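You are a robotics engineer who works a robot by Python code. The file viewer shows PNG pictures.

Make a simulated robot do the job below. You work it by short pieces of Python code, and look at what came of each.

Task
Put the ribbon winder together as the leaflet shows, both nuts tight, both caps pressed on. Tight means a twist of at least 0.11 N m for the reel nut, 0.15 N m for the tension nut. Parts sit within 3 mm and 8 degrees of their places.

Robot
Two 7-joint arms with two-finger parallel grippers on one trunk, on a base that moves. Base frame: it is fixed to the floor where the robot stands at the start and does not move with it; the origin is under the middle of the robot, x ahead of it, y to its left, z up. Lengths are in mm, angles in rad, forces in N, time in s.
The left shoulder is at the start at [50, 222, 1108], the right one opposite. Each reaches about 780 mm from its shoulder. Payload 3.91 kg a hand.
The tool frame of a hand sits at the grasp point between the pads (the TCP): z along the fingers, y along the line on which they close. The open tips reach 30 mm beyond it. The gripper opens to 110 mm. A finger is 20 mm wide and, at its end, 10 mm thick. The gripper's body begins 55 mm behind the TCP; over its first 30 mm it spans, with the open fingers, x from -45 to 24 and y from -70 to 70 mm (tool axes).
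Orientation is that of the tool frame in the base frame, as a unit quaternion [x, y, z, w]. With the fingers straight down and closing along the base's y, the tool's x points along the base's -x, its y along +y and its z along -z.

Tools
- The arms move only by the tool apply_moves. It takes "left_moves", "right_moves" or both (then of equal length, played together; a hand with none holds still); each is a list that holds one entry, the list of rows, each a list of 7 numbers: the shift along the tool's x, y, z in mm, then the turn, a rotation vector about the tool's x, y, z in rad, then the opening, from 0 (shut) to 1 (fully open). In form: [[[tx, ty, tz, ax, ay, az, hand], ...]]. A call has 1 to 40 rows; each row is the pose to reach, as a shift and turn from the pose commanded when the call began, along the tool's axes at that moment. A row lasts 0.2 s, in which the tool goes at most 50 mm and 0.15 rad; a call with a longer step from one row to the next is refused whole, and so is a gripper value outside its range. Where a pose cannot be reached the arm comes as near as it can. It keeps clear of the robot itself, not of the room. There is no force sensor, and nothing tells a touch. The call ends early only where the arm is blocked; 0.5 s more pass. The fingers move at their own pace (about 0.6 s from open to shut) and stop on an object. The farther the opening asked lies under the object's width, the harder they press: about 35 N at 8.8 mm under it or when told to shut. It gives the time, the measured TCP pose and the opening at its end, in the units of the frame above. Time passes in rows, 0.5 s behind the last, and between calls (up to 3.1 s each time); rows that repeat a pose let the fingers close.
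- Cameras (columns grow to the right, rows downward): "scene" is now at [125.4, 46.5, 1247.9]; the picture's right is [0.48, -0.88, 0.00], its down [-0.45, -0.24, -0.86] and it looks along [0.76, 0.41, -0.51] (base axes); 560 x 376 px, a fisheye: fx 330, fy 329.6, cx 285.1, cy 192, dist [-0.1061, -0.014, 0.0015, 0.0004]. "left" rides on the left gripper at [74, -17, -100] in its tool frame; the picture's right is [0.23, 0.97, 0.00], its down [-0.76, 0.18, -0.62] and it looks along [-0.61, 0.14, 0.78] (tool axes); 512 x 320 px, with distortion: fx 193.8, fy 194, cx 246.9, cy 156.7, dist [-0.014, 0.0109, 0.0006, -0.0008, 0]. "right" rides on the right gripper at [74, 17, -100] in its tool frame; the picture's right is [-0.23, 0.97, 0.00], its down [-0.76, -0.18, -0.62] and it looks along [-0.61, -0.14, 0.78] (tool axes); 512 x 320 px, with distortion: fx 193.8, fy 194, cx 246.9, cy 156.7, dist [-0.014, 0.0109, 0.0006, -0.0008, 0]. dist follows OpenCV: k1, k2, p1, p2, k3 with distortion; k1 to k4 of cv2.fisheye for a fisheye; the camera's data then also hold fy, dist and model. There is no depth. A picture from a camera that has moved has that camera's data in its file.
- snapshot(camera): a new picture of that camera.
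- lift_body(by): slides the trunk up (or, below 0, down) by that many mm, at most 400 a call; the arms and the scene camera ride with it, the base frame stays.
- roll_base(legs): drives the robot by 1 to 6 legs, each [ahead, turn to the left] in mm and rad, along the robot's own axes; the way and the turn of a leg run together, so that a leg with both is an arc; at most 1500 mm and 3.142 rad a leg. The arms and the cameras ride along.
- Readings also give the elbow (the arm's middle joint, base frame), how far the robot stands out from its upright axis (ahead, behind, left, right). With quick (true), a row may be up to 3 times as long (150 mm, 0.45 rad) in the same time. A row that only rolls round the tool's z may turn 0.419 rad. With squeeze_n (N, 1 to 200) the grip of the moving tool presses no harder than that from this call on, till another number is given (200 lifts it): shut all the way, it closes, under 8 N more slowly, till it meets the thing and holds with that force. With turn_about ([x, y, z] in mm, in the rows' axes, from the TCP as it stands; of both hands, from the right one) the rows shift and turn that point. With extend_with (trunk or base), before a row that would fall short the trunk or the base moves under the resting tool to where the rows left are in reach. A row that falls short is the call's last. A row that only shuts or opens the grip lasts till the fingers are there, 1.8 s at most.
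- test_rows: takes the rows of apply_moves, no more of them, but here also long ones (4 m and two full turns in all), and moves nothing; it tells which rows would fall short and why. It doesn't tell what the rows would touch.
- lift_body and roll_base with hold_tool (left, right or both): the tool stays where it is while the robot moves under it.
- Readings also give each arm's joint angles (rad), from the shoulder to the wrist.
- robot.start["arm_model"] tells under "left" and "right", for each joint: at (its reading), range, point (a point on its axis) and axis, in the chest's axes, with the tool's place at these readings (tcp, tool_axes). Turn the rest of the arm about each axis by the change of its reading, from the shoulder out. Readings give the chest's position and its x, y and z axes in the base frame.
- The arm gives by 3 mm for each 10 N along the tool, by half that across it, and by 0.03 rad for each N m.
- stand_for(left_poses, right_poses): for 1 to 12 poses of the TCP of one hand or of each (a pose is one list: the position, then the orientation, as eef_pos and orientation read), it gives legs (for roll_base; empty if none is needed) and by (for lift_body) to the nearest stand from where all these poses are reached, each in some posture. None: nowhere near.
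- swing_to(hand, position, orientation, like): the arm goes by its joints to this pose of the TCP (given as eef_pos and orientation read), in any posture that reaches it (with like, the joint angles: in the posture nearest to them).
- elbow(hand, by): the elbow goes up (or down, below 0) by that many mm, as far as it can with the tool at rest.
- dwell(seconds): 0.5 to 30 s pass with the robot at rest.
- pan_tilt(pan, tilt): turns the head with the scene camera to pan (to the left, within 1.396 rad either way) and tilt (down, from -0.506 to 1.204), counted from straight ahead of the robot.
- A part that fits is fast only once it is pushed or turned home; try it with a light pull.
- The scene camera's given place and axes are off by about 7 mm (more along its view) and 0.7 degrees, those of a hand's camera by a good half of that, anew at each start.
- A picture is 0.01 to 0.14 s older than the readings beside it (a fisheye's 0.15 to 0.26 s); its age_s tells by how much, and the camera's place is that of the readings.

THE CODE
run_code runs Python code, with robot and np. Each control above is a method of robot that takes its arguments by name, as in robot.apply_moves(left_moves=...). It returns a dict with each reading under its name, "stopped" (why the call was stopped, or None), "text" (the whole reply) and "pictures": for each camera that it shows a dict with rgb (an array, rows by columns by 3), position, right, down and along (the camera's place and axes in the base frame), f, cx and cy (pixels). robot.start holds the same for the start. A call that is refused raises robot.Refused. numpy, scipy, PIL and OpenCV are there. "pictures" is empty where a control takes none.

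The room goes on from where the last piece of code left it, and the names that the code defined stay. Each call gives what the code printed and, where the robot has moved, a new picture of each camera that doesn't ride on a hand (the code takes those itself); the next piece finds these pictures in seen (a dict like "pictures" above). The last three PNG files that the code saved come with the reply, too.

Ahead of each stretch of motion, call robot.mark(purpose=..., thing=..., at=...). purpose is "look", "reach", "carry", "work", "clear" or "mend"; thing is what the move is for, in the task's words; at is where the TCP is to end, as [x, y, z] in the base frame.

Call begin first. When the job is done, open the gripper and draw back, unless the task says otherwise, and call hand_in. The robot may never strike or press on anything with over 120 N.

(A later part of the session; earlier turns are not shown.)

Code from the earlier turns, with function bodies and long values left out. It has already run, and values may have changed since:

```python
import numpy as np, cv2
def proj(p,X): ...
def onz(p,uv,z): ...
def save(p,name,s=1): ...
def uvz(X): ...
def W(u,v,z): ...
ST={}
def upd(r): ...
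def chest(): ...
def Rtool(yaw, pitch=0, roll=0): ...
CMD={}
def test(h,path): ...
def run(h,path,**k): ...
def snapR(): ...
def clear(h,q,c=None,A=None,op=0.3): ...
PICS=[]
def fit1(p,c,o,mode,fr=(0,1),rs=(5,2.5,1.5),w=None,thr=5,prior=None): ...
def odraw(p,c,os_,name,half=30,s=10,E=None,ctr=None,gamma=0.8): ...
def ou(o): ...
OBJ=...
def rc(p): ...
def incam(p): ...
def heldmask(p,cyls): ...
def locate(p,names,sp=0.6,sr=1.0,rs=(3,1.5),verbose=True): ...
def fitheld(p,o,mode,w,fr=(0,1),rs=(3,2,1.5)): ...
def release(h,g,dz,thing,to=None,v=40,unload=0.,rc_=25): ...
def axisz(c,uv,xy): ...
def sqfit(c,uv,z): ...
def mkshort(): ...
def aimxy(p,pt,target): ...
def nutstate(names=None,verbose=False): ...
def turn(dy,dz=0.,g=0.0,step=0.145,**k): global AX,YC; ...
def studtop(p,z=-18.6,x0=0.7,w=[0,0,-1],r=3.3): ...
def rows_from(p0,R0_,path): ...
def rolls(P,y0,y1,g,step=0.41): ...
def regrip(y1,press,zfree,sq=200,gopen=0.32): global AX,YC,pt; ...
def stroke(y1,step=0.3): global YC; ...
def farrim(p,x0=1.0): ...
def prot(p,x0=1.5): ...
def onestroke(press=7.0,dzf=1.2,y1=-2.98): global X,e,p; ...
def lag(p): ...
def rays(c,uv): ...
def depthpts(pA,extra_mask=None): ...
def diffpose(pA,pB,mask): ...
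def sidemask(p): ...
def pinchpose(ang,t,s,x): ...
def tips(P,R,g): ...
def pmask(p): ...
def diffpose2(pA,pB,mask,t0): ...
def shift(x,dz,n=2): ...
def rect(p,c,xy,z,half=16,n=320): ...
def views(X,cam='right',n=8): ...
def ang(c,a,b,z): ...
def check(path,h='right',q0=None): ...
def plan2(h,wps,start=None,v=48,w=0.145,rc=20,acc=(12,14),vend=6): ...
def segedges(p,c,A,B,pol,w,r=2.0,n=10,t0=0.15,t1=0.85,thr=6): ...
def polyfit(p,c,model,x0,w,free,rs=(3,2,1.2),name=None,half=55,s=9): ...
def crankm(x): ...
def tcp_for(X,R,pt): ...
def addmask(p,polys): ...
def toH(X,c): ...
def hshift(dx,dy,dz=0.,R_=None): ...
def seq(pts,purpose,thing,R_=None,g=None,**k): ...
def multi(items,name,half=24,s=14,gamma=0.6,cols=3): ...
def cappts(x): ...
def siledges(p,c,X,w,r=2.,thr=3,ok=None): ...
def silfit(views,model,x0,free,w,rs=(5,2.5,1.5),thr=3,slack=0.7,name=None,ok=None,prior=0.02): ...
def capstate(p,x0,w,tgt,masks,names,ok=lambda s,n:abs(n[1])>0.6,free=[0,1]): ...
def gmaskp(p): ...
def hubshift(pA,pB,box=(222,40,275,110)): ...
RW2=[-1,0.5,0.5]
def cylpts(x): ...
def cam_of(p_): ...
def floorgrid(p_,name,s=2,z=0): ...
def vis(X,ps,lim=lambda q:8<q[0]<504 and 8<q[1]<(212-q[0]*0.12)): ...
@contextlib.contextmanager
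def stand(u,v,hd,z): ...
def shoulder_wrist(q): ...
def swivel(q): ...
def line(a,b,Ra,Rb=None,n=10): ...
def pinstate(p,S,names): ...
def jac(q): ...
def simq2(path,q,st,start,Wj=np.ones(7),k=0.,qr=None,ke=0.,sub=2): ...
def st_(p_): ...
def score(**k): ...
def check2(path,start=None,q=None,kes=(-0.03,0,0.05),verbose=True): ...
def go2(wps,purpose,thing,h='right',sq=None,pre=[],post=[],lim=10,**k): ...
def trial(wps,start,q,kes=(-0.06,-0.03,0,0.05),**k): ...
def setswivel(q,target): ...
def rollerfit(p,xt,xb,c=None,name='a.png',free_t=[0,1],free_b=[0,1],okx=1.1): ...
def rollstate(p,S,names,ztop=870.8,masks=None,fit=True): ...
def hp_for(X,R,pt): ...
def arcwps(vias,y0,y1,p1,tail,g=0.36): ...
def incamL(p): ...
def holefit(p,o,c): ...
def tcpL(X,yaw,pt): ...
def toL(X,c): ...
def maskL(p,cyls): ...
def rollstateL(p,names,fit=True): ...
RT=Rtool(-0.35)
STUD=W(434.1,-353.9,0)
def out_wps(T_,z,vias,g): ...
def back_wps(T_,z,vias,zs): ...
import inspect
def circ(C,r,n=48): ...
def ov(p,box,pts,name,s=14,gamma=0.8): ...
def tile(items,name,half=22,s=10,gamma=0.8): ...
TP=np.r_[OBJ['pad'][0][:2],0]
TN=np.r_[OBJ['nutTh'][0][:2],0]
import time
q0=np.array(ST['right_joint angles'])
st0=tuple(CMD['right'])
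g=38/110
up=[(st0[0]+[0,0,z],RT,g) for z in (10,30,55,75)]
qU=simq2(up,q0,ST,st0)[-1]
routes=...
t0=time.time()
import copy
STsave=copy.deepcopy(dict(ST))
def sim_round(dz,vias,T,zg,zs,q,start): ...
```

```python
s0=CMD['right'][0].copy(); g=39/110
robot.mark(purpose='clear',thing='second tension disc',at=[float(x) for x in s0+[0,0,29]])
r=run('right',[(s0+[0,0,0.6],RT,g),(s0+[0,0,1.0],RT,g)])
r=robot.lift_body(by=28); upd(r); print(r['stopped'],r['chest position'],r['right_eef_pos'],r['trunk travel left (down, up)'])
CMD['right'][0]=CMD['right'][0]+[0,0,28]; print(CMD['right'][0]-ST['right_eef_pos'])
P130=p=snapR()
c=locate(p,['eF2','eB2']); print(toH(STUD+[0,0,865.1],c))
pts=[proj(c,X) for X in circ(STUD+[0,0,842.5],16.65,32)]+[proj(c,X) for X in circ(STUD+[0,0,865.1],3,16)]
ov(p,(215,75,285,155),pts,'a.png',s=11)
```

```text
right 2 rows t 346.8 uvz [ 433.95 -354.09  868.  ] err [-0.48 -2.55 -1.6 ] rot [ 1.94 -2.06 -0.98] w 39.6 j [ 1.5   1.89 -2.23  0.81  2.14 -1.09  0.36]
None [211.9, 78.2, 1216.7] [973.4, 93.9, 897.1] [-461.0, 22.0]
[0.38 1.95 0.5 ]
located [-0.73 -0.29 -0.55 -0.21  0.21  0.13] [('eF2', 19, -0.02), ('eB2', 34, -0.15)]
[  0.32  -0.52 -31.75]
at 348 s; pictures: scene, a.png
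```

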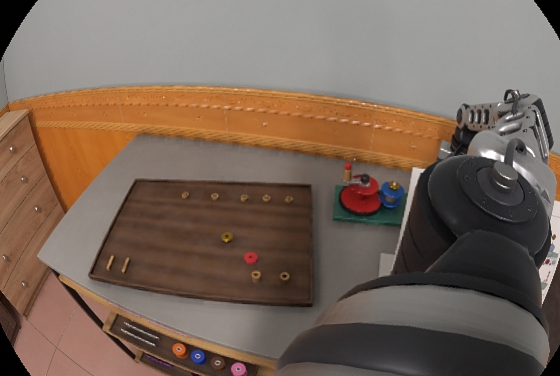

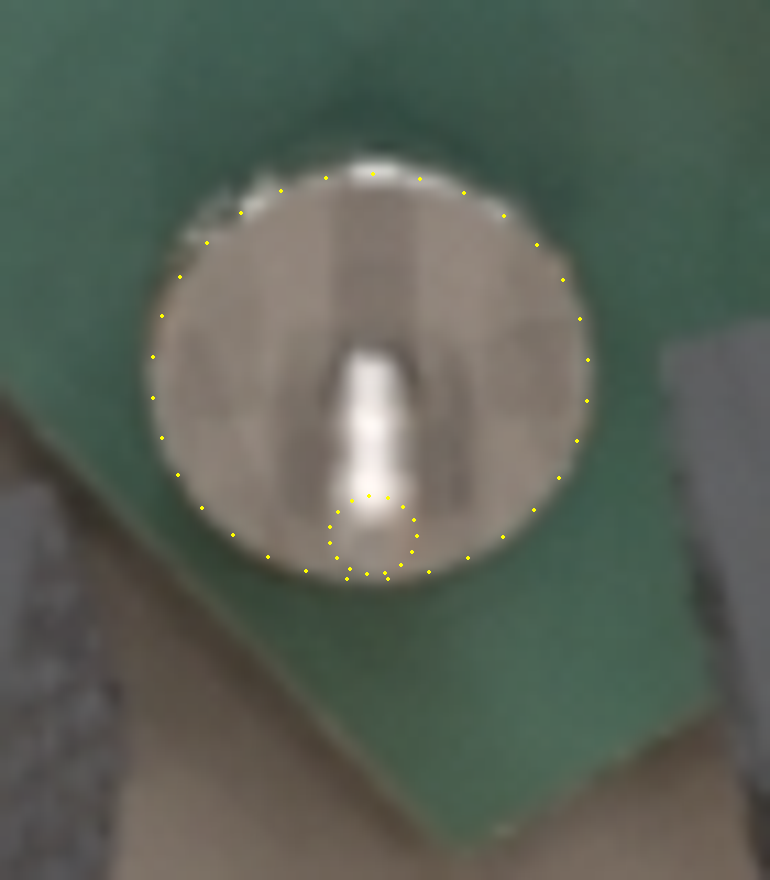

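```python
V5=[(452,-220,975),(412,-72,980),(295,48,930)]
s0=CMD['right'][0].copy(); TPc=TP+[0.7,2.0,0]
wps=[(s0+[0,0,40],RT,g)]+out_wps(TPc,839.2,V5,g)
t,ends,path=trial(wps,tuple(CMD['right']),ST['right_joint angles']); print(t,len(path)); print([np.round(uvz(x[0])) for x in path])
r=go2(wps,'reach','red pad',acc=(25,8),vend=5,rc=25,lim=28)
P131=p=snapR()
c=locate(p,['pad','nutTh'])
print(toH(np.r_[OBJ['pad'][0][:2],812.2],c))
ci=incam(p); zt=812.2-ST['right_eef_pos'][2]
o2,E,m=fit1(p,ci,np.array([0,0,13.65,zt,0.24]),'sil',fr=(0,1),w=[-1,.5,.5],rs=(4,2,1),thr=3); print(o2,len(E[0]),m)
odraw(p,ci,[o2],'a.png',half=40,s=10)
```

```text
|   40 sw 1.32 j1 1.08 j2 1.28 e0 |   39 sw 1.32 j1 1.07 j2 1.28 e0 |   39 sw 1.32 j1 1.06 j2 1.28 e0 |   38 sw 1.33 j1 1.05 j2 1.28 e0 17
[array([ 435., -352.,  915.]), array([ 438., -330.,  944.]), array([ 444., -284.,  957.]), array([ 449., -240.,  969.]), array([ 445., -193.,  976.]), array([ 433., -148.,  977.]), array([ 420., -102.,  979.]), array([400., -60., 975.]), array([369., -28., 962.]), array([337.,   5., 948.]), array([306.,  37., 934.]), array([268.,  55., 916.]), array([233.,  64., 899.]), array([205.,  72., 885.]), array([194.,  75., 864.]), array([194.,  75., 848.]), array([194.,  75., 839.])]
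right 17 rows t 351.6 uvz [192.64  73.   839.2 ] err [-0.42 -1.93  0.  ] rot [ 2.   -0.06 -0.98] w 39.6 j [ 1.02  1.28 -1.55  1.73  1.32 -1.09  2.1 ]
   predicted clearance [ 38.  43. 152. 103.] now [ 38.  43. 218. 186.] (1.33, 209, 411)
located [-0.96  0.41 -0.48  0.01  0.1   0.19] [('pad', 43, -0.47), ('nutTh', 52, -0.03)]
[  0.05  -0.59 -26.38]
[  0.92  -0.66  13.65 -27.     0.24] 38 0.3076327612468522
at 352 s; pictures: scene, a.png
```

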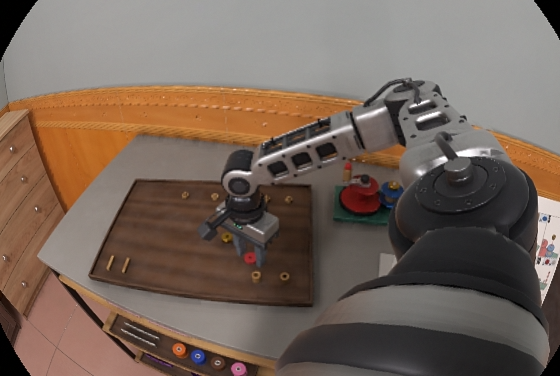

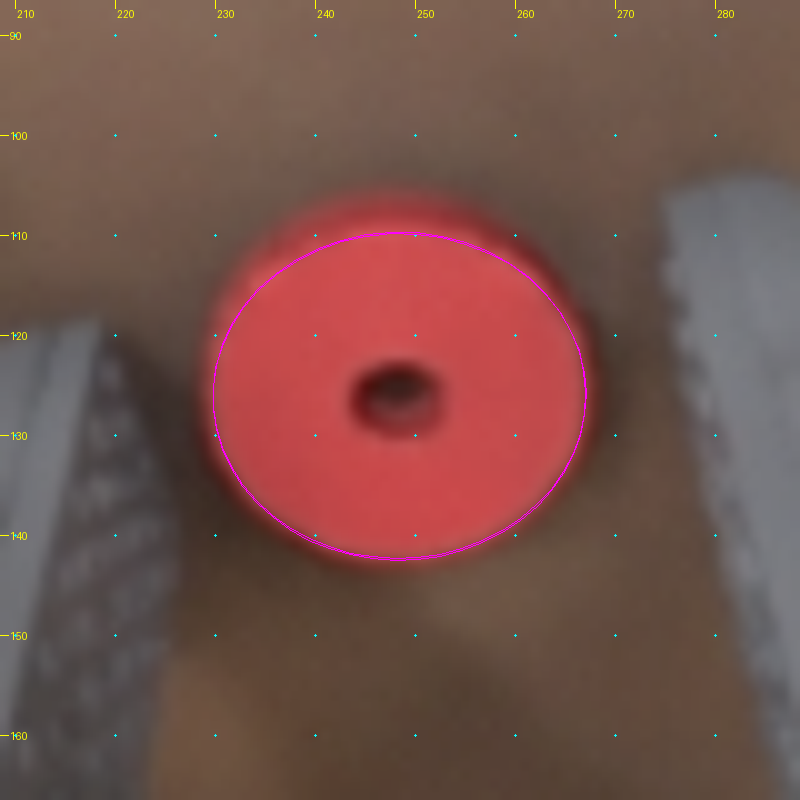

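```python
s0=CMD['right'][0].copy(); s1=s0+hshift(0.3,-0.5)+[0,0,-1.0]
robot.mark(purpose='reach',thing='red pad',at=[float(x) for x in s1])
r=run('right',[(s1,RT,g),(s1,RT,0.0)])
P132=p=snapR(); ci=incam(p); zt=812.5-ST['right_eef_pos'][2]
o2,E,m=fit1(p,ci,np.array([0,0,13.65,zt,0.24]),'sil',fr=(0,1),w=[-1,.5,.5],rs=(4,2,1),thr=3); print(o2,len(E[0]),m)
odraw(p,ci,[o2,np.r_[o2[:2],3.4,zt,0]],'a.png',half=40,s=10)
```

```text
right 2 rows t 352.3 uvz [193.47  74.   837.6 ] err [-0.19 -0.22 -0.6 ] rot [ 3.94 -2.12 -0.98] w 26.8 j [ 1.02  1.28 -1.55  1.73  1.31 -1.09  2.1 ]
[  0.86  -0.32  13.65 -25.1    0.24] 16 0.07582136659220903
at 352 s; pictures: scene, a.png
```

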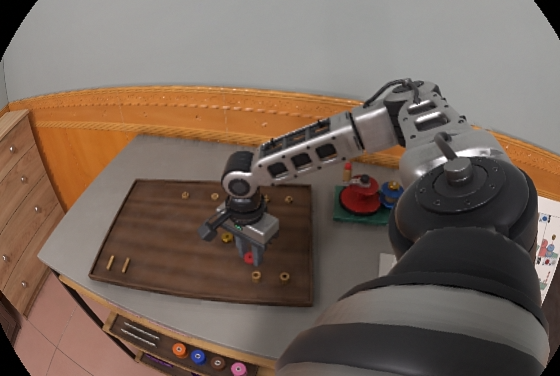

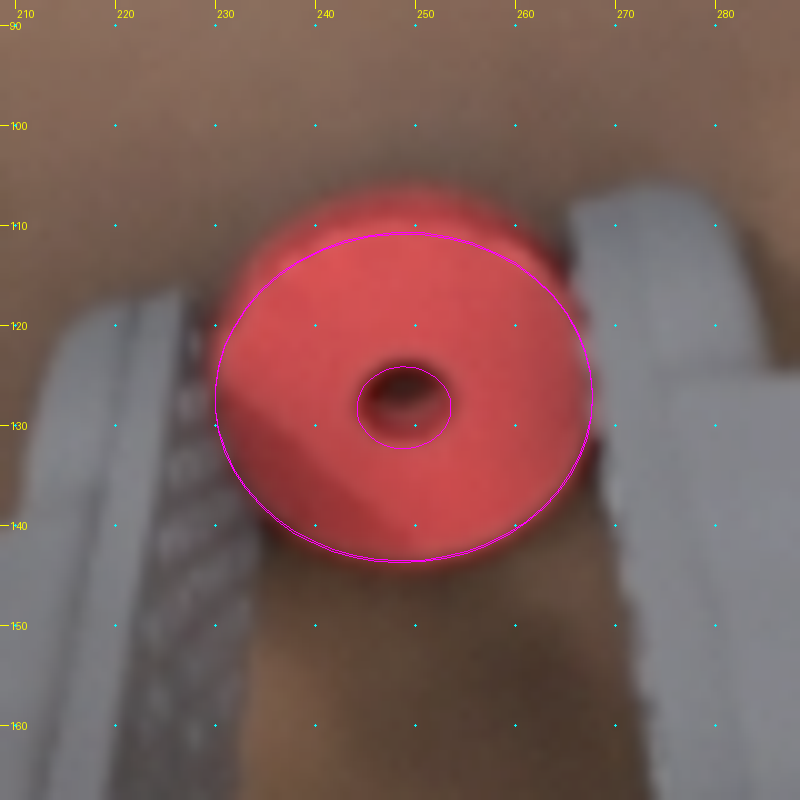

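```python
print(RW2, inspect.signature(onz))
for z_ in (-30.1,-29.6): print('near bottom',onz(ci,(249,105.9),z_))
for z_ in (-25.1,-24.1): print(z_,'far top',onz(ci,(249,144.4),z_),'near top',onz(ci,(249,109.6),z_),'hole near',onz(ci,(249,123.6),z_),'hole far',onz(ci,(249,132.2),z_),'hole L/R',onz(ci,(244.3,128),z_),onz(ci,(253.8,128),z_))
try:
    x=silfit([(P131,incam(P131))],cylpts,[0.5,-0.6,14,-31.7,5.5],[0,1,2,4],RW2,slack=0,name='a.png'); print(x)
except Exception as e: print('ERR',e)
```

```text
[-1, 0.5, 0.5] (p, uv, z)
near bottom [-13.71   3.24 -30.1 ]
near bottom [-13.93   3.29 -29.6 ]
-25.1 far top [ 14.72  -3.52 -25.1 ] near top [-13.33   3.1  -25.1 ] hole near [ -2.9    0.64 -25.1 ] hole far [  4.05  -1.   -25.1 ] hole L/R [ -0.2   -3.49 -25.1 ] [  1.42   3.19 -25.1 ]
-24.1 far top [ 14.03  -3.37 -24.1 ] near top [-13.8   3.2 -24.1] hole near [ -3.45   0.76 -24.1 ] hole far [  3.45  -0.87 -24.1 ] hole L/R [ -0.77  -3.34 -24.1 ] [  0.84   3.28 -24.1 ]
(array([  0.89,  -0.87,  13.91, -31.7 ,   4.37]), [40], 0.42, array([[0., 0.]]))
at 352 s; pictures: a.png
```

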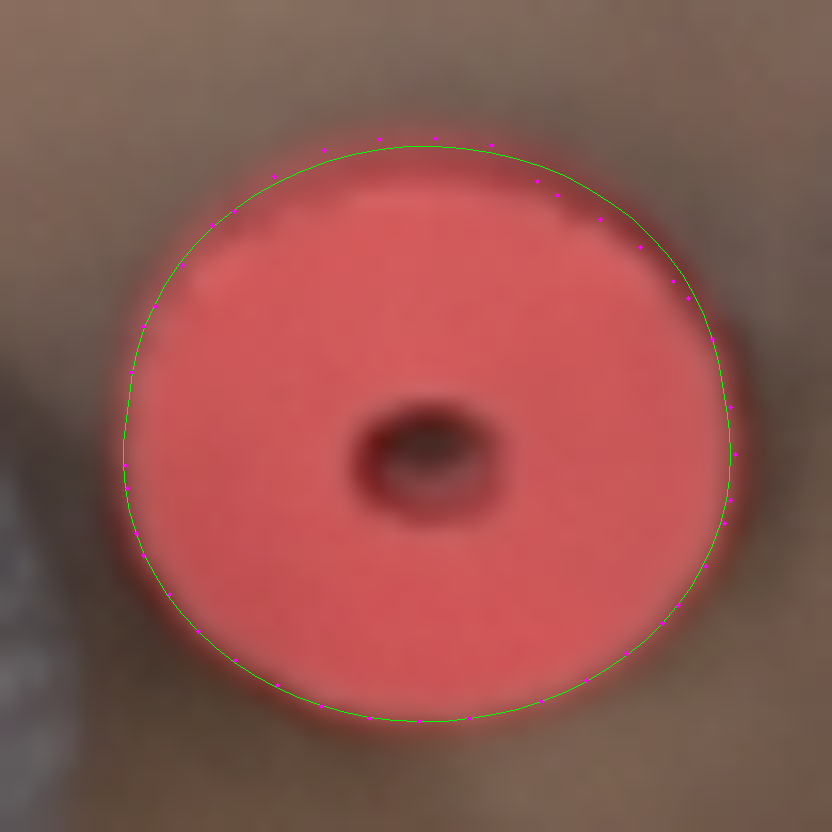

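```python
s0=CMD['right'][0].copy()
wb=back_wps(s0*[1,1,0],838.2,V5[::-1],900.4); HOV=np.array([973.75,95.3,900.4])+hshift(0,0.4)
wb[-1]=(HOV,RT,0); wb[-2]=(HOV+[0,0,55],RT,0)
t,ends,path=trial(wb,tuple(CMD['right']),ST['right_joint angles']); print(t,len(path)); print([np.round(uvz(x[0])) for x in path])
r=go2(wb,'carry','red pad',acc=(18,8),vend=5,rc=25,lim=28)
P133=p=snapR(); ci=incam(p)
heldmask(p,[[0.1,0,14.5,-24.1,6]])
c=locate(p,['eF2','eB2']); print(toH(STUD+[0,0,865.1],c))
pts=[proj(ci,X) for X in circ((0.1,-0.05,-24.1),14,32)]+[proj(ci,X) for X in circ((0.1,-0.05,-24.1),3.5,12)]+[proj(c,X) for X in circ(STUD+[0,0,842.3],16.65,48)]
ov(p,(218,75,282,155),pts,'a.png',s=12)
```

```text
|   43 sw 0.83 j1 1.44 j2 1.87 e0 |   43 sw 0.82 j1 1.43 j2 1.87 e0 |   43 sw 0.81 j1 1.42 j2 1.87 e0 |   44 sw 0.79 j1 1.40 j2 1.86 e0 17
[array([194.,  74., 856.]), array([214.,  69., 888.]), array([255.,  58., 910.]), array([295.,  44., 930.]), array([329.,  13., 944.]), array([361., -19., 958.]), array([393., -52., 972.]), array([417., -91., 979.]), array([ 430., -138.,  978.]), array([ 442., -184.,  976.]), array([ 450., -230.,  973.]), array([ 445., -277.,  967.]), array([ 440., -316.,  961.]), array([ 436., -346.,  949.]), array([ 435., -352.,  926.]), array([ 435., -352.,  909.]), array([ 435., -352.,  900.])]
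right 18 rows t 356.3 uvz [ 435.16 -354.24  898.9 ] err [ 0.73 -2.2  -1.5 ] rot [ 4.   -0.12 -0.98] w 26.8 j [ 1.5   1.89 -2.21  0.81  2.13 -1.09  0.37]
   predicted clearance [ 42.  46. 152. 103.] now [ 94.  55. 153. 108.] (0.89, 97, 554)
located [-0.58 -0.23 -0.58 -0.28  0.15  0.27] [('eF2', 19, -0.1), ('eB2', 33, -0.12)]
[ -0.1   -0.32 -34.01]
at 356 s; pictures: scene, a.png
```

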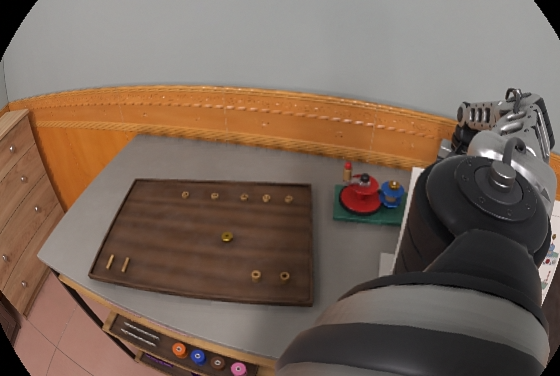

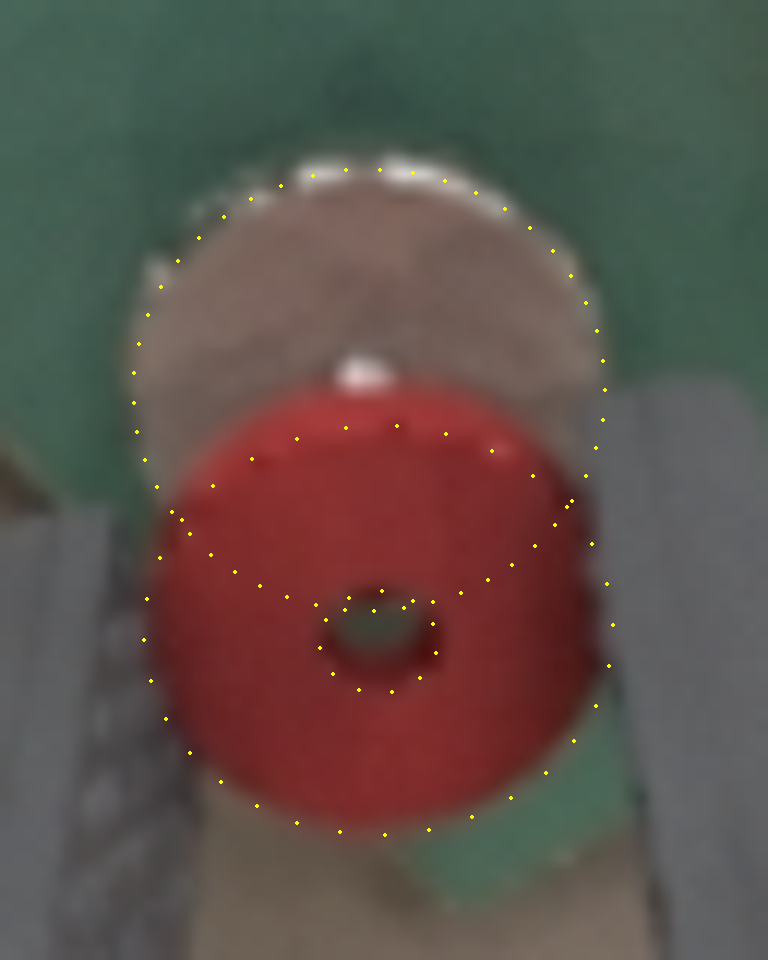

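```python
P0=CMD['right'][0].copy(); d=hshift(-0.1,-0.25)
r=seq([P0+d+[0,0,-3],P0+d+[0,0,-6],P0+d+[0,0,-9]],'carry','red pad')
e=CMD['right'][0]-ST['right_eef_pos']; print(e)
P134=p=snapR(); heldmask(p,[[0.1,0,14.5,-24.1,6]])
c=locate(p,['eF2','eB2']); print(toH(STUD+[0,0,865.1],c))
ci=incam(p); pts=[proj(ci,X) for X in circ((0.1,-0.05,-24.1),14,32)]+[proj(c,X) for X in circ(STUD+[0,0,865.1],3,16)]
ov(p,(218,75,282,155),pts,'a.png',s=12)
```

```text
right 3 rows t 357.4 uvz [ 434.13 -352.79  890.4 ] err [-0.56 -0.86 -1.  ] rot [ 4.   -0.12 -0.98] w 26.8 j [ 1.54  1.87 -2.29  0.79  2.15 -1.08  0.35]
[0.56 0.86 1.  ]
located [-0.22 -0.09  0.2   0.11  0.07 -0.23] [('eF2', 19, 0.08), ('eB2', 33, 0.05)]
[  0.38  -0.32 -25.53]
at 357 s; pictures: scene, a.png
```

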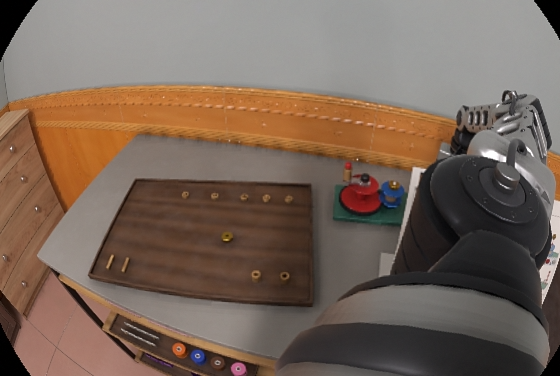

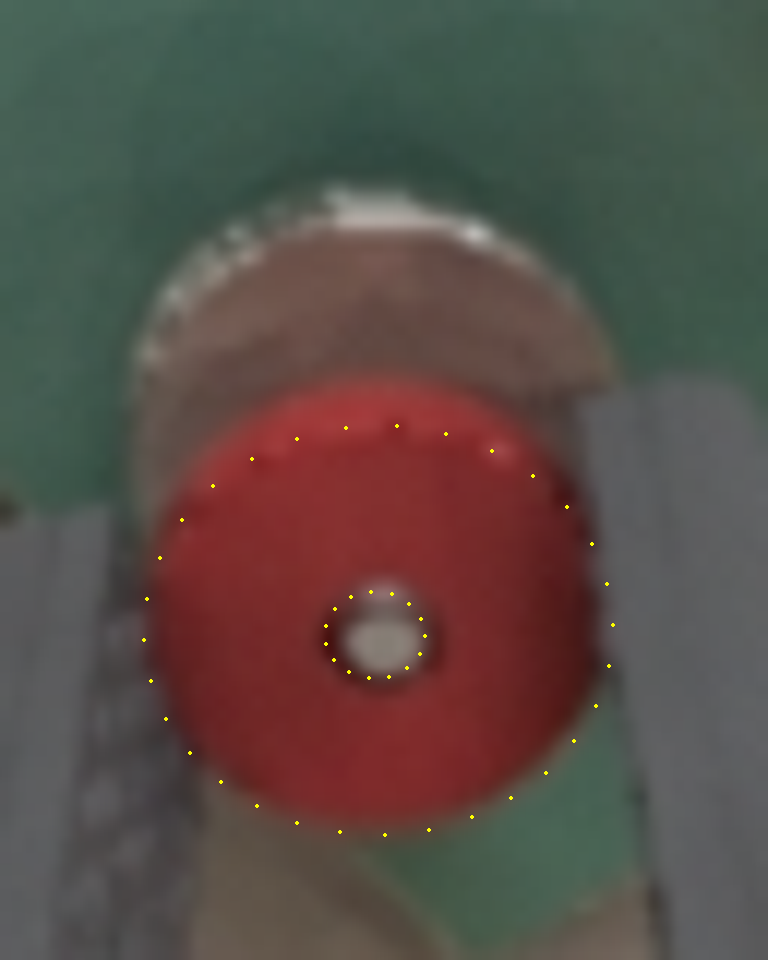

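```python
P0=CMD['right'][0].copy(); d=hshift(0.1,0.0)
r=seq([P0+d+[0,0,z] for z in (-4,-9.5,-14,-16.8,-18)],'carry','red pad')
e=CMD['right'][0]-ST['right_eef_pos']; print(e)
P135=p=snapR(); heldmask(p,[[0.1,0,14.5,-24.1,6]])
c=locate(p,['eF2','eB2']); print(toH(STUD+[0,0,865.1],c))
ci=incam(p); pts=[proj(ci,X) for X in circ((0.1,-0.05,-24.1),14,32)]+[proj(c,X) for X in circ(STUD+[0,0,865.1],3,16)]
ov(p,(218,85,282,165),pts,'a.png',s=10)
NT=TN+[0,0,816]; L_=[]
for i,pp_ in enumerate(PICS):
    q=proj(pp_,NT); d=NT-np.array(pp_['position'])
    if 20<q[0]<490 and 15<q[1]<185 and d@np.array(pp_['along'])>0: L_.append((i,round(np.linalg.norm(d)),round(np.degrees(np.arcsin(-d[2]/np.linalg.norm(d))))))
print(L_)
best=sorted(L_,key=lambda x:x[1]+4*x[2])[:6]; print(best)
tile([(PICS[i],NT) for i,_,_ in best],'b.png',half=28,s=7)
print(OBJ['nutT'],OBJ['nutR'])
```

```text
right 5 rows t 358.6 uvz [ 435.11 -352.66  874.2 ] err [ 0.24 -0.45  0.8 ] rot [ 1.94 -2.06 -0.98] w 26.8 j [ 1.65  1.84 -2.45  0.74  2.21 -1.04  0.32]
[-0.24  0.45 -0.8 ]
located [-1.35 -0.53 -0.4  -0.26  0.24  0.21] [('eF2', 19, 0.09), ('eB2', 33, -0.07)]
[ 0.66 -0.89 -8.76]
[(17, 157, 62), (18, 160, 62), (51, 224, 41), (52, 207, 36), (53, 208, 37), (95, 188, 45), (96, 189, 44), (111, 182, 42), (112, 182, 42), (118, 250, 69), (119, 280, 56), (120, 224, 43), (121, 224, 43), (129, 212, 46), (130, 212, 46), (161, 157, 51), (162, 156, 51)]
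[(111, 182, 42), (112, 182, 42), (52, 207, 36), (53, 208, 37), (162, 156, 51), (161, 157, 51)]
(array([633.99, 504.94,  11.91, 821.06,   9.  ]), 'far', [0, -0.7, 0.7]) (array([641.24, 380.71,  13.48, 821.06,   7.  ]), 'far', [0, -0.7, 0.7])
at 359 s; pictures: scene, a.png, b.png
```

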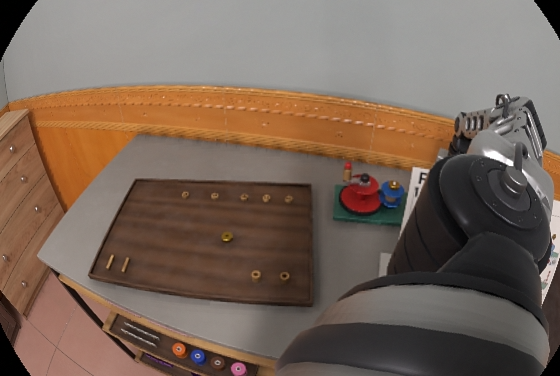

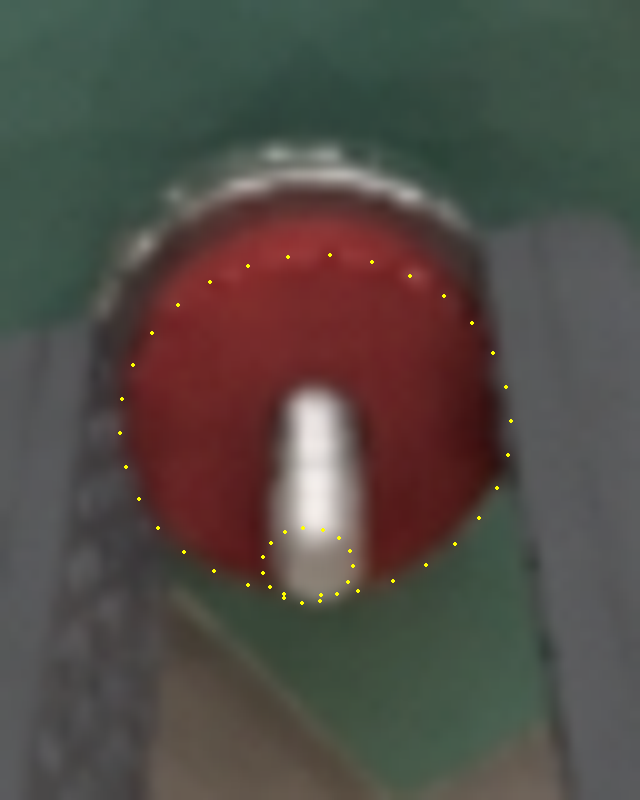

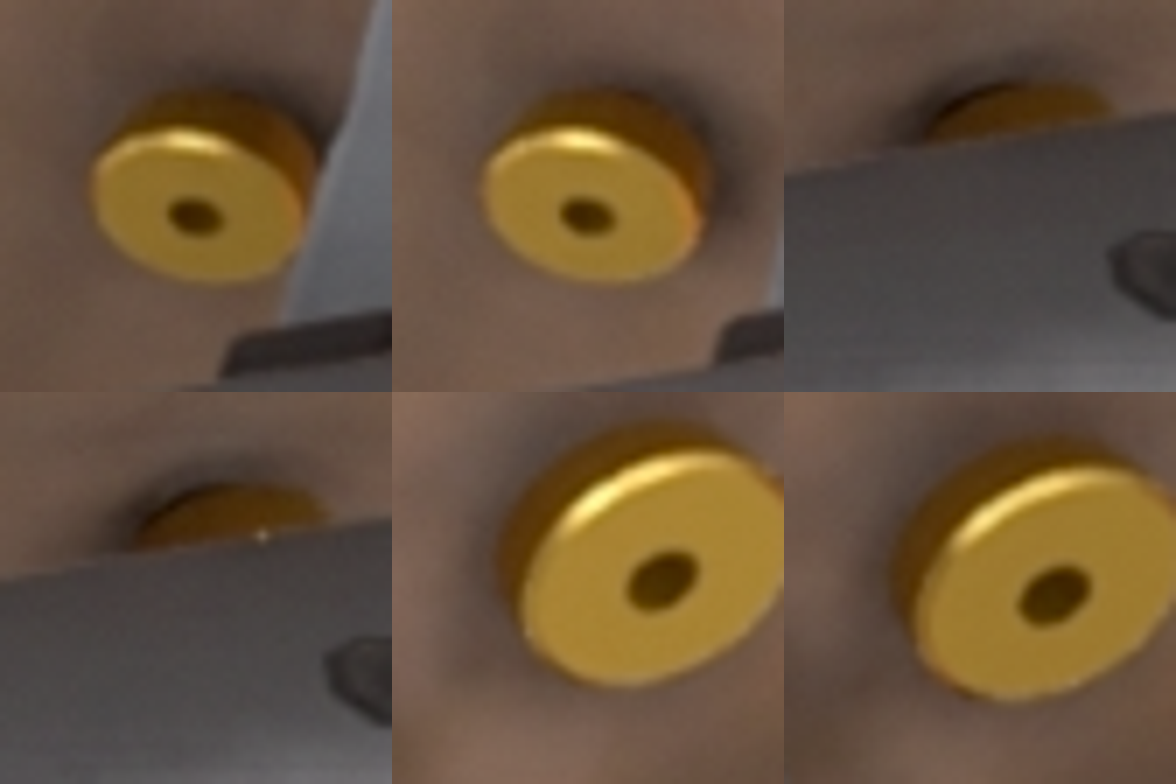

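```python
s0=CMD['right'][0].copy(); g=36/110
pre=[(s0+[0,0,0.8],RT,g),(s0+[0,0,1.5],RT,g)]
V6=[(452,-220,975),(412,-72,980),(310,80,930)]
YN=1.2; TNc=TN+[0.5,1.6,0]
ys=[-0.05,0.35,0.85]
wps=[(s0+[0,0,62],RT,g)]+[(W(*v_),Rtool(y_),g) for v_,y_ in zip(V6,ys)]+[(TNc+[0,0,881],Rtool(YN),g),(TNc+[0,0,841.4],Rtool(YN),g)]
t,ends,path=trial(wps,pre[-1],ST['right_joint angles']); print(t,len(path)); print([np.round(uvz(x[0])) for x in path]); print(np.round(ends[2],2))
print(test('right',pre+path))
YS=2.85; HN2=np.array([973.75,95.3,905])
wb=[(TNc+[0,0,881],Rtool(YN),0)]+[(W(*v_),Rtool(y_),0) for v_,y_ in zip(V6[::-1],[1.55,2.05,2.5])]+[(HN2+[0,0,55],Rtool(YS),0),(HN2,Rtool(YS),0)]
t,e2,path2=trial(wb,path[-1],ends[2]); print(t,len(path2)); print(np.round(e2,2))
```

```text
|   50 sw 1.37 j1 1.14 j2 1.08 e0 |   50 sw 1.38 j1 1.14 j2 1.08 e0 |   51 sw 1.38 j1 1.14 j2 1.08 e0 |   51 sw 1.38 j1 1.14 j2 1.08 e0 18
[array([ 435., -352.,  892.]), array([ 436., -347.,  930.]), array([ 441., -306.,  949.]), array([ 447., -262.,  962.]), array([ 449., -218.,  974.]), array([ 439., -172.,  977.]), array([ 427., -128.,  978.]), array([414., -83., 979.]), array([393., -43., 971.]), array([368.,  -6., 958.]), array([343.,  31., 946.]), array([318.,  68., 934.]), array([288.,  96., 917.]), array([259., 116., 900.]), array([237., 132., 886.]), array([228., 139., 866.]), array([228., 139., 850.]), array([228., 139., 841.])]
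[ 1.14  1.08 -1.59  1.4   1.43 -1.14  0.39]
every row is in reach
 |   54 sw 0.97 j1 1.55 j2 1.91 e0 |   54 sw 0.96 j1 1.54 j2 1.91 e0 |   55 sw 0.96 j1 1.53 j2 1.90 e0 |   55 sw 0.94 j1 1.51 j2 1.90 e0 18
[[ 1.55  1.91 -2.18  0.82  2.04 -1.13 -2.81]
 [ 1.54  1.91 -2.18  0.82  2.05 -1.13 -2.81]
 [ 1.53  1.9  -2.18  0.82  2.06 -1.12 -2.81]
 [ 1.51  1.9  -2.18  0.82  2.07 -1.12 -2.81]]
at 359 s; pictures: scene
```

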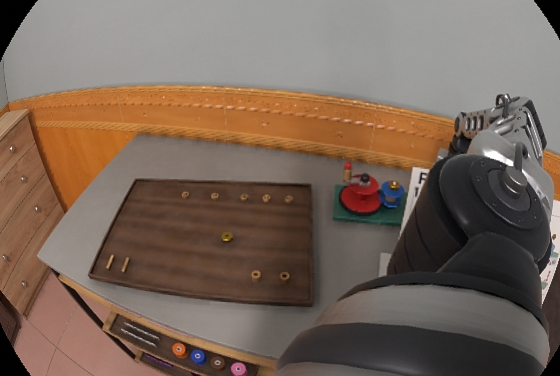

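```python
robot.mark(purpose='clear',thing='red pad',at=[float(x) for x in s0+[0,0,24]])
r=run('right',pre+[(s0+[0,0,9],RT,g),(s0+[0,0,24],RT,g)])
P136=p=snapR(); c136=c=locate(p,['eF2','eB2']); print(toH(STUD+[0,0,865.1],c))
pts=[proj(c,X) for X in circ(STUD+[0,0,848.3],14,32)]+[proj(c,X) for X in circ(STUD+[0,0,865.1],3,16)]
ov(p,(215,75,285,155),pts,'a.png',s=10)
r=go2(wps,'reach','tension nut',acc=(25,8),vend=5,rc=25,lim=28)
P137=p=snapR(); ci=incam(p); zt=821.5-ST['right_eef_pos'][2]
o2=holefit(p,np.array([0,0,3.19,zt,0.]),ci)
odraw(p,ci,[o2,np.r_[o2[:2],12,zt,8]],'b.png',half=40,s=10)
```

```text
right 4 rows t 360.2 uvz [ 433.79 -352.89  896.6 ] err [-0.96 -1.05 -0.8 ] rot [ 1.94 -2.06 -0.98] w 35.7 j [ 1.5   1.89 -2.23  0.81  2.13 -1.09  0.37]
located [-0.19 -0.07 -0.21  0.05  0.11 -0.12] [('eF2', 19, 0.04), ('eB2', 33, -0.08)]
[  0.77  -0.31 -31.68]
right 17 rows t 364.0 uvz [227.18 137.08 840.5 ] err [-0.18 -2.05 -0.9 ] rot [ 1.36 -1.47 -3.67] w 35.7 j [ 1.16  1.1  -1.61  1.42  1.44 -1.14  0.4 ]
   predicted clearance [ 52.  62. 152. 102.] now [ 51.  61. 281. 233.] (1.37, 175, 471)
hole [  1.43   1.65   3.19 -19.     0.  ] 52 0.05
at 364 s; pictures: scene, a.png, b.png
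```

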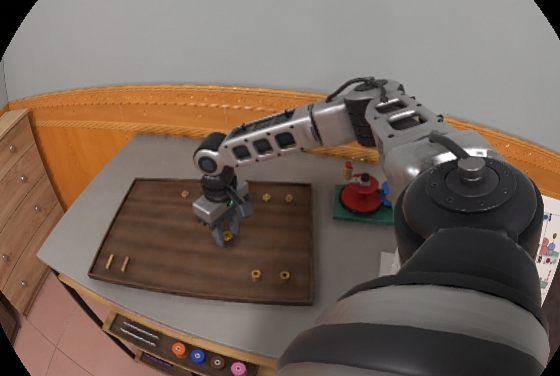

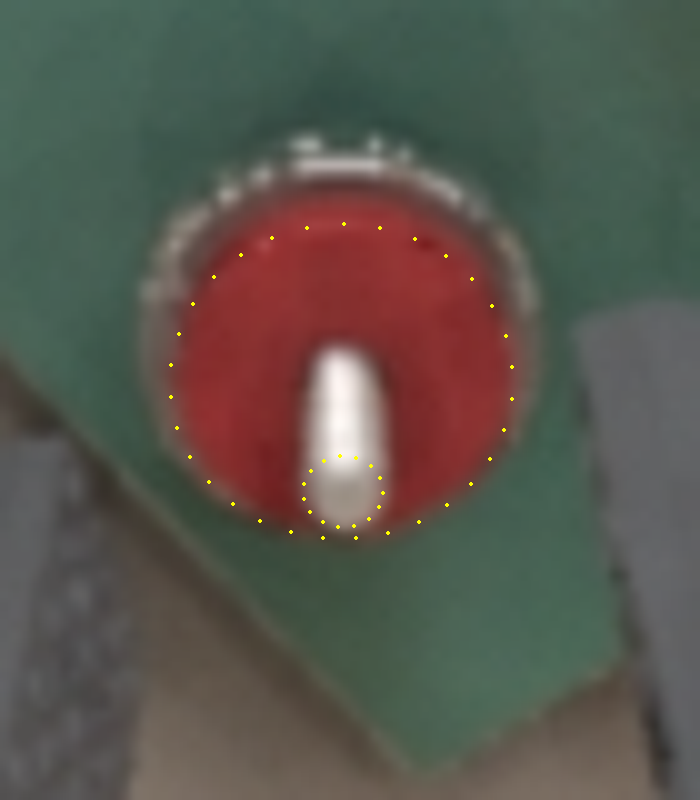

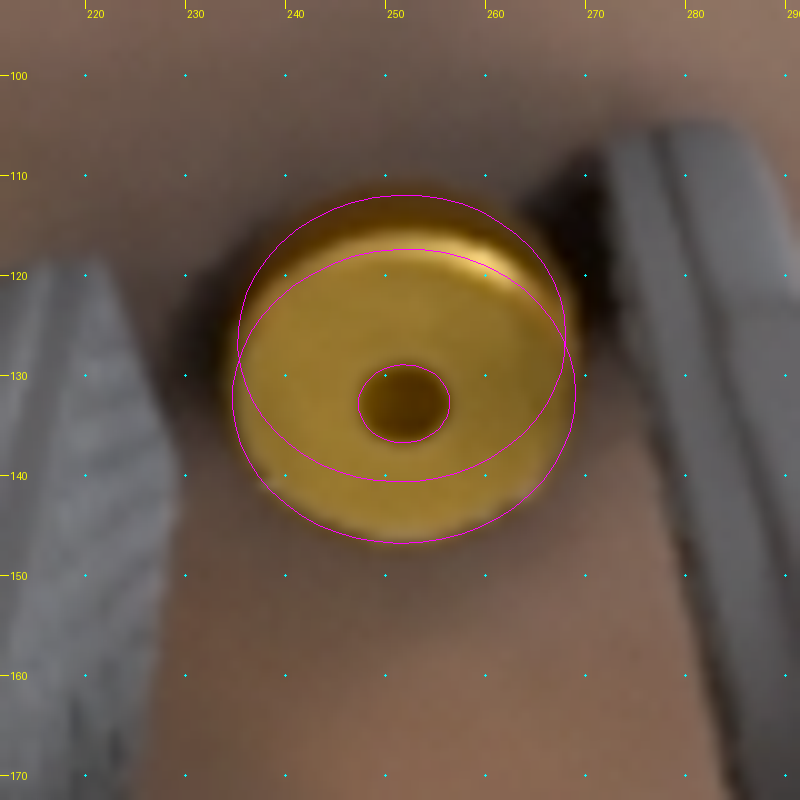

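```python
s0=CMD['right'][0].copy(); RY=Rtool(YN); s1=s0+hshift(1.3,1.4)
robot.mark(purpose='reach',thing='tension nut',at=[float(x) for x in s1])
r=run('right',[(s1,RY,g),(s1,RY,g),(s1,RY,0.0)])
P138=p=snapR(); ci=incam(p); zt=821.5-ST['right_eef_pos'][2]
o2=holefit(p,np.array([0,0,3.19,zt,0.]),ci)
odraw(p,ci,[o2,np.r_[o2[:2],12.3,zt-0.5,8]],'b.png',half=40,s=10)
c=locate(p,['nutTh']); print(toH(TN+[0,0,821.5],c))
```

```text
right 3 rows t 364.9 uvz [226.51 138.33 840.9 ] err [ 0.11 -2.46 -0.5 ] rot [ 1.36 -1.47 -3.67] w 23.4 j [ 1.16  1.09 -1.61  1.41  1.44 -1.14  0.4 ]
hole [ -0.6    0.05   3.19 -19.4    0.  ] 52 0.08
located [-0.56 -0.46 -0.38 -0.03  0.03 -0.  ] [('nutTh', 52, -0.07)]
[ -0.71   0.07 -19.29]
at 365 s; pictures: scene, b.png
```

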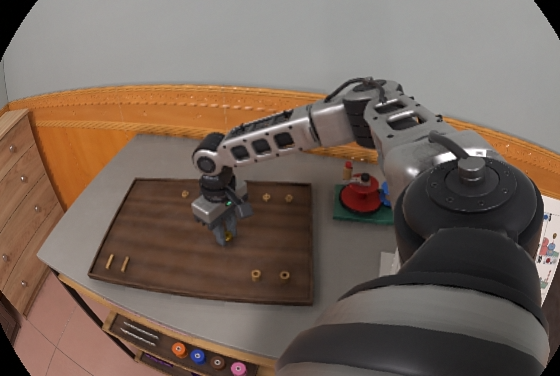

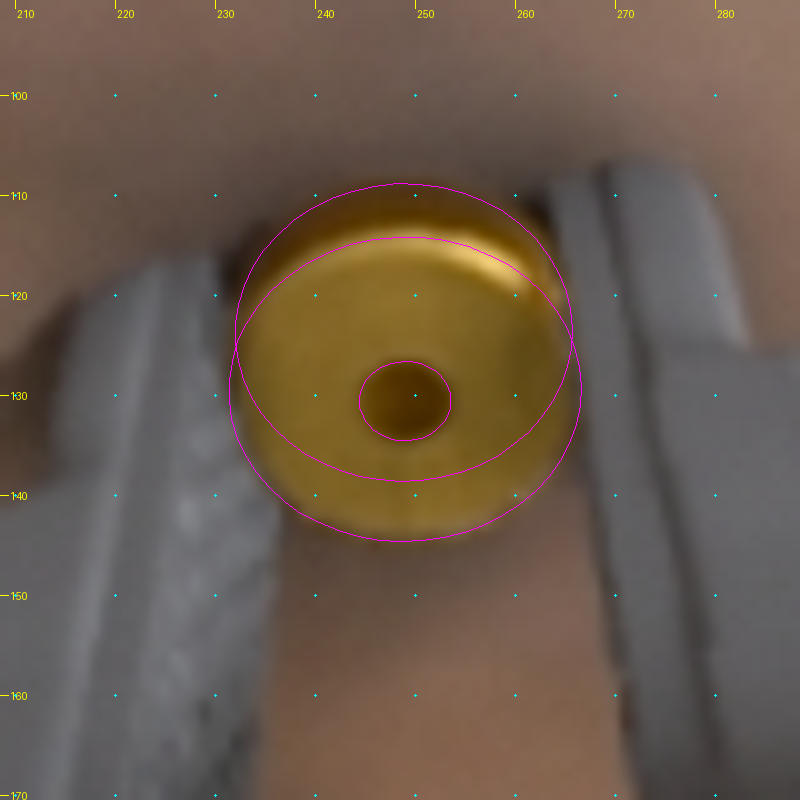

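```python
s0=CMD['right'][0].copy(); RS=Rtool(YS); ptn=np.array([-0.6,0.05,-33.4])
HN2=np.array([973.8,95.5,904.8])-hshift(-0.6,0.05,R_=RS)
wb=[(s0+[0,0,40],RY,0)]+[(W(*v_),Rtool(y_),0) for v_,y_ in zip(V6[::-1],[1.55,2.05,2.5])]+[(HN2+[0,0,55],RS,0),(HN2,RS,0)]
r=go2(wb,'carry','tension nut',acc=(18,8),vend=5,rc=25,lim=28)
P139=p=snapR(); ci=incam(p)
o2=holefit(p,np.array([-0.6,0,3.19,-19.4,0.]),ci)
heldmask(p,[[-0.6,0,13,-19.4,9]])
save(p,'a.png',2)
c=rc(p) if callable(rc) else None
print(toH(STUD+[0,0,865.1],c))
pts=[proj(c,X) for X in circ(STUD+[0,0,848.3],14,32)]+[proj(c,X) for X in circ(STUD+[0,0,842.3],16.8,32)]+[proj(c,X) for X in circ(STUD+[0,0,848.3],3,12)]
ov(p,(218,75,282,155),pts,'b.png',s=12)
```

```text
right 18 rows t 369.1 uvz [ 433.87 -353.34  904.4 ] err [-0.2  -1.55 -0.4 ] rot [-2.    0.   -1.41] w 23.4 j [ 1.5   1.91 -2.16  0.84  2.06 -1.12 -2.8 ]
   predicted clearance [ 54.  52. 151. 119.] now [ 96.  55. 151. 136.] (0.95, 101, 551)
hole [ -0.61   0.04   3.19 -19.4    0.  ] 52 0.06
[  0.42   1.69 -39.41]
at 369 s; pictures: scene, a.png, b.png
```

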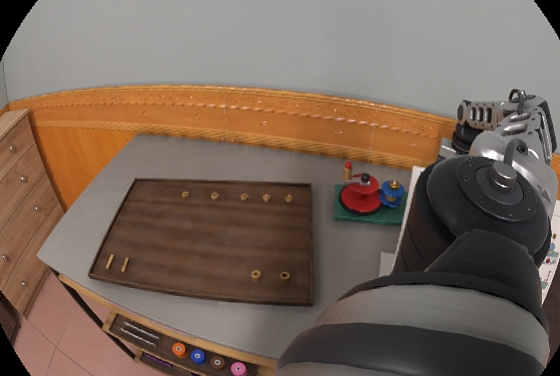

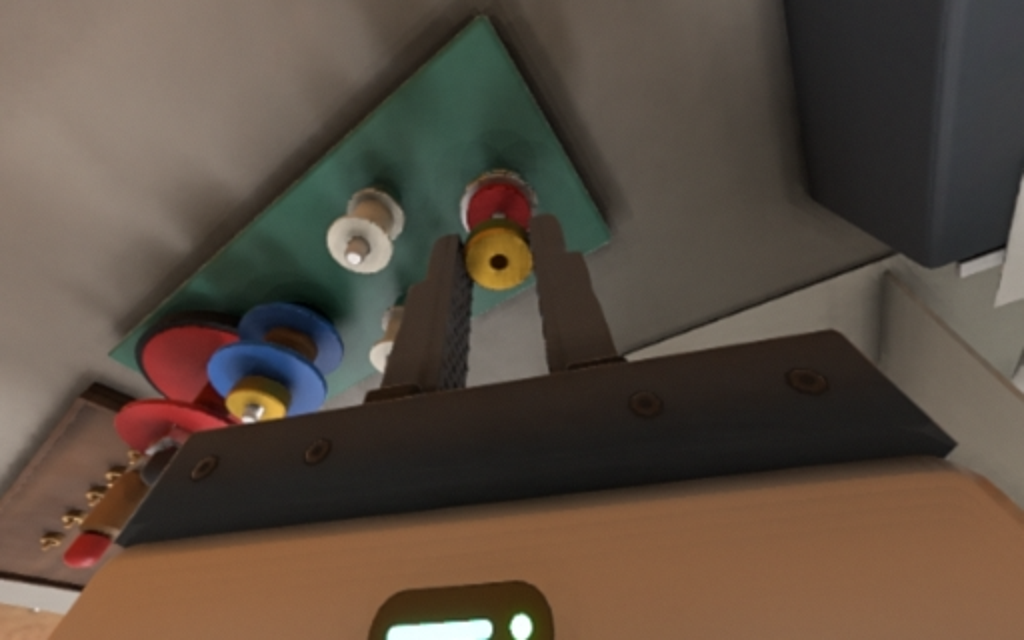

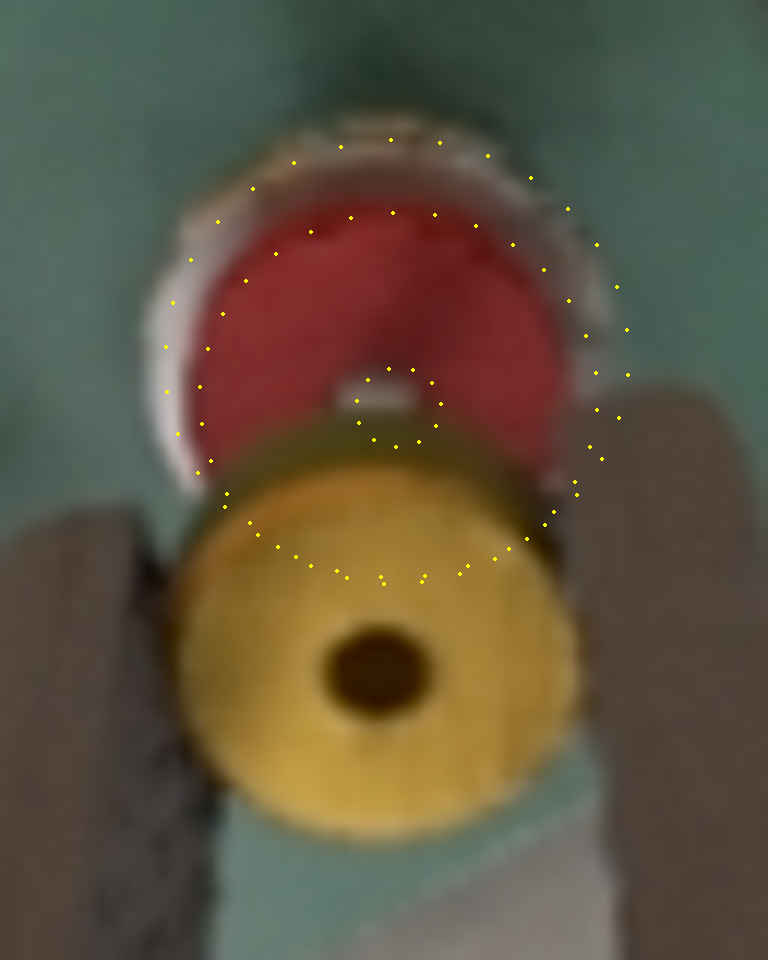

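```python
p=P139
for names in (['eF2','eB2'],['eB2','eB1','eF2','bdU'],['eB2','eB1','eF2','bdU','s2t']):
    try:
        c=locate(p,names); print(names,toH(STUD+[0,0,865.1],c),toH(STUD+[0,0,848.3],c))
    except Exception as e: print(names,'ERR',e)
c139=c=locate(p,['eB2','eB1','eF2','bdU'])
pts=[proj(c,X) for X in circ(STUD+[0,0,848.3],14,32)]+[proj(c,X) for X in circ(STUD+[0,0,842.8],14,32)[8:24]]+[proj(c,X) for X in circ(STUD+[0,0,842.3],16.8,32)]+[proj(c,X) for X in circ(STUD+[0,0,848.3],3,12)]
ov(p,(222,78,278,128),pts,'b.png',s=18,gamma=0.7)
c=c136; pts=[proj(c,X) for X in circ(STUD+[0,0,848.3],14,32)]+[proj(c,X) for X in circ(STUD+[0,0,842.3],16.8,32)]+[proj(c,X) for X in circ(STUD+[0,0,848.3],3,12)]
ov(P136,(222,85,278,135),pts,'a.png',s=18,gamma=0.7)
print(OBJ['s2t'],OBJ['eF2'],OBJ['eB2'])
```

```text
located [-0.55 -0.22 -0.14 -0.15  0.1  -0.34] [('eF2', 13, -0.13), ('eB2', 60, -0.08)]
['eF2', 'eB2'] [ -0.13   1.47 -39.27] [ -0.11   1.43 -56.07]
located [-0.37 -0.8  -0.57 -0.4   0.15 -0.23] [('eB2', 60, -0.04), ('eB1', 60, -0.06), ('eF2', 14, 0.03), ('bdU', 30, 0.36)]
['eB2', 'eB1', 'eF2', 'bdU'] [  0.05   0.87 -38.84] [  0.08   0.83 -55.64]
located [-0.38 -0.78 -0.54 -0.37  0.12 -0.26] [('eB2', 60, -0.04), ('eB1', 60, -0.05), ('eF2', 13, 0.02), ('bdU', 28, 0.28)]
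['eB2', 'eB1', 'eF2', 'bdU', 's2t'] [  0.04   0.89 -38.87] [  0.06   0.85 -55.67]
located [-0.37 -0.8  -0.57 -0.4   0.15 -0.23] [('eB2', 60, -0.04), ('eB1', 60, -0.06), ('eF2', 14, 0.03), ('bdU', 30, 0.36)]
(array([980.84, 150.56,   8.97, 829.6 ,   0.  ]), 'top', [-0.8, 0, -0.2]) (array([837.47, 276.36,  -1.2 , 812.87,  11.44]), ('line', 30, 250), [1, -1, 0]) (array([947.4 , 320.67,   1.95, 812.86,  11.44]), ('line', -250, -30), [1, -1, 0])
at 369 s; pictures: b.png, a.png
```

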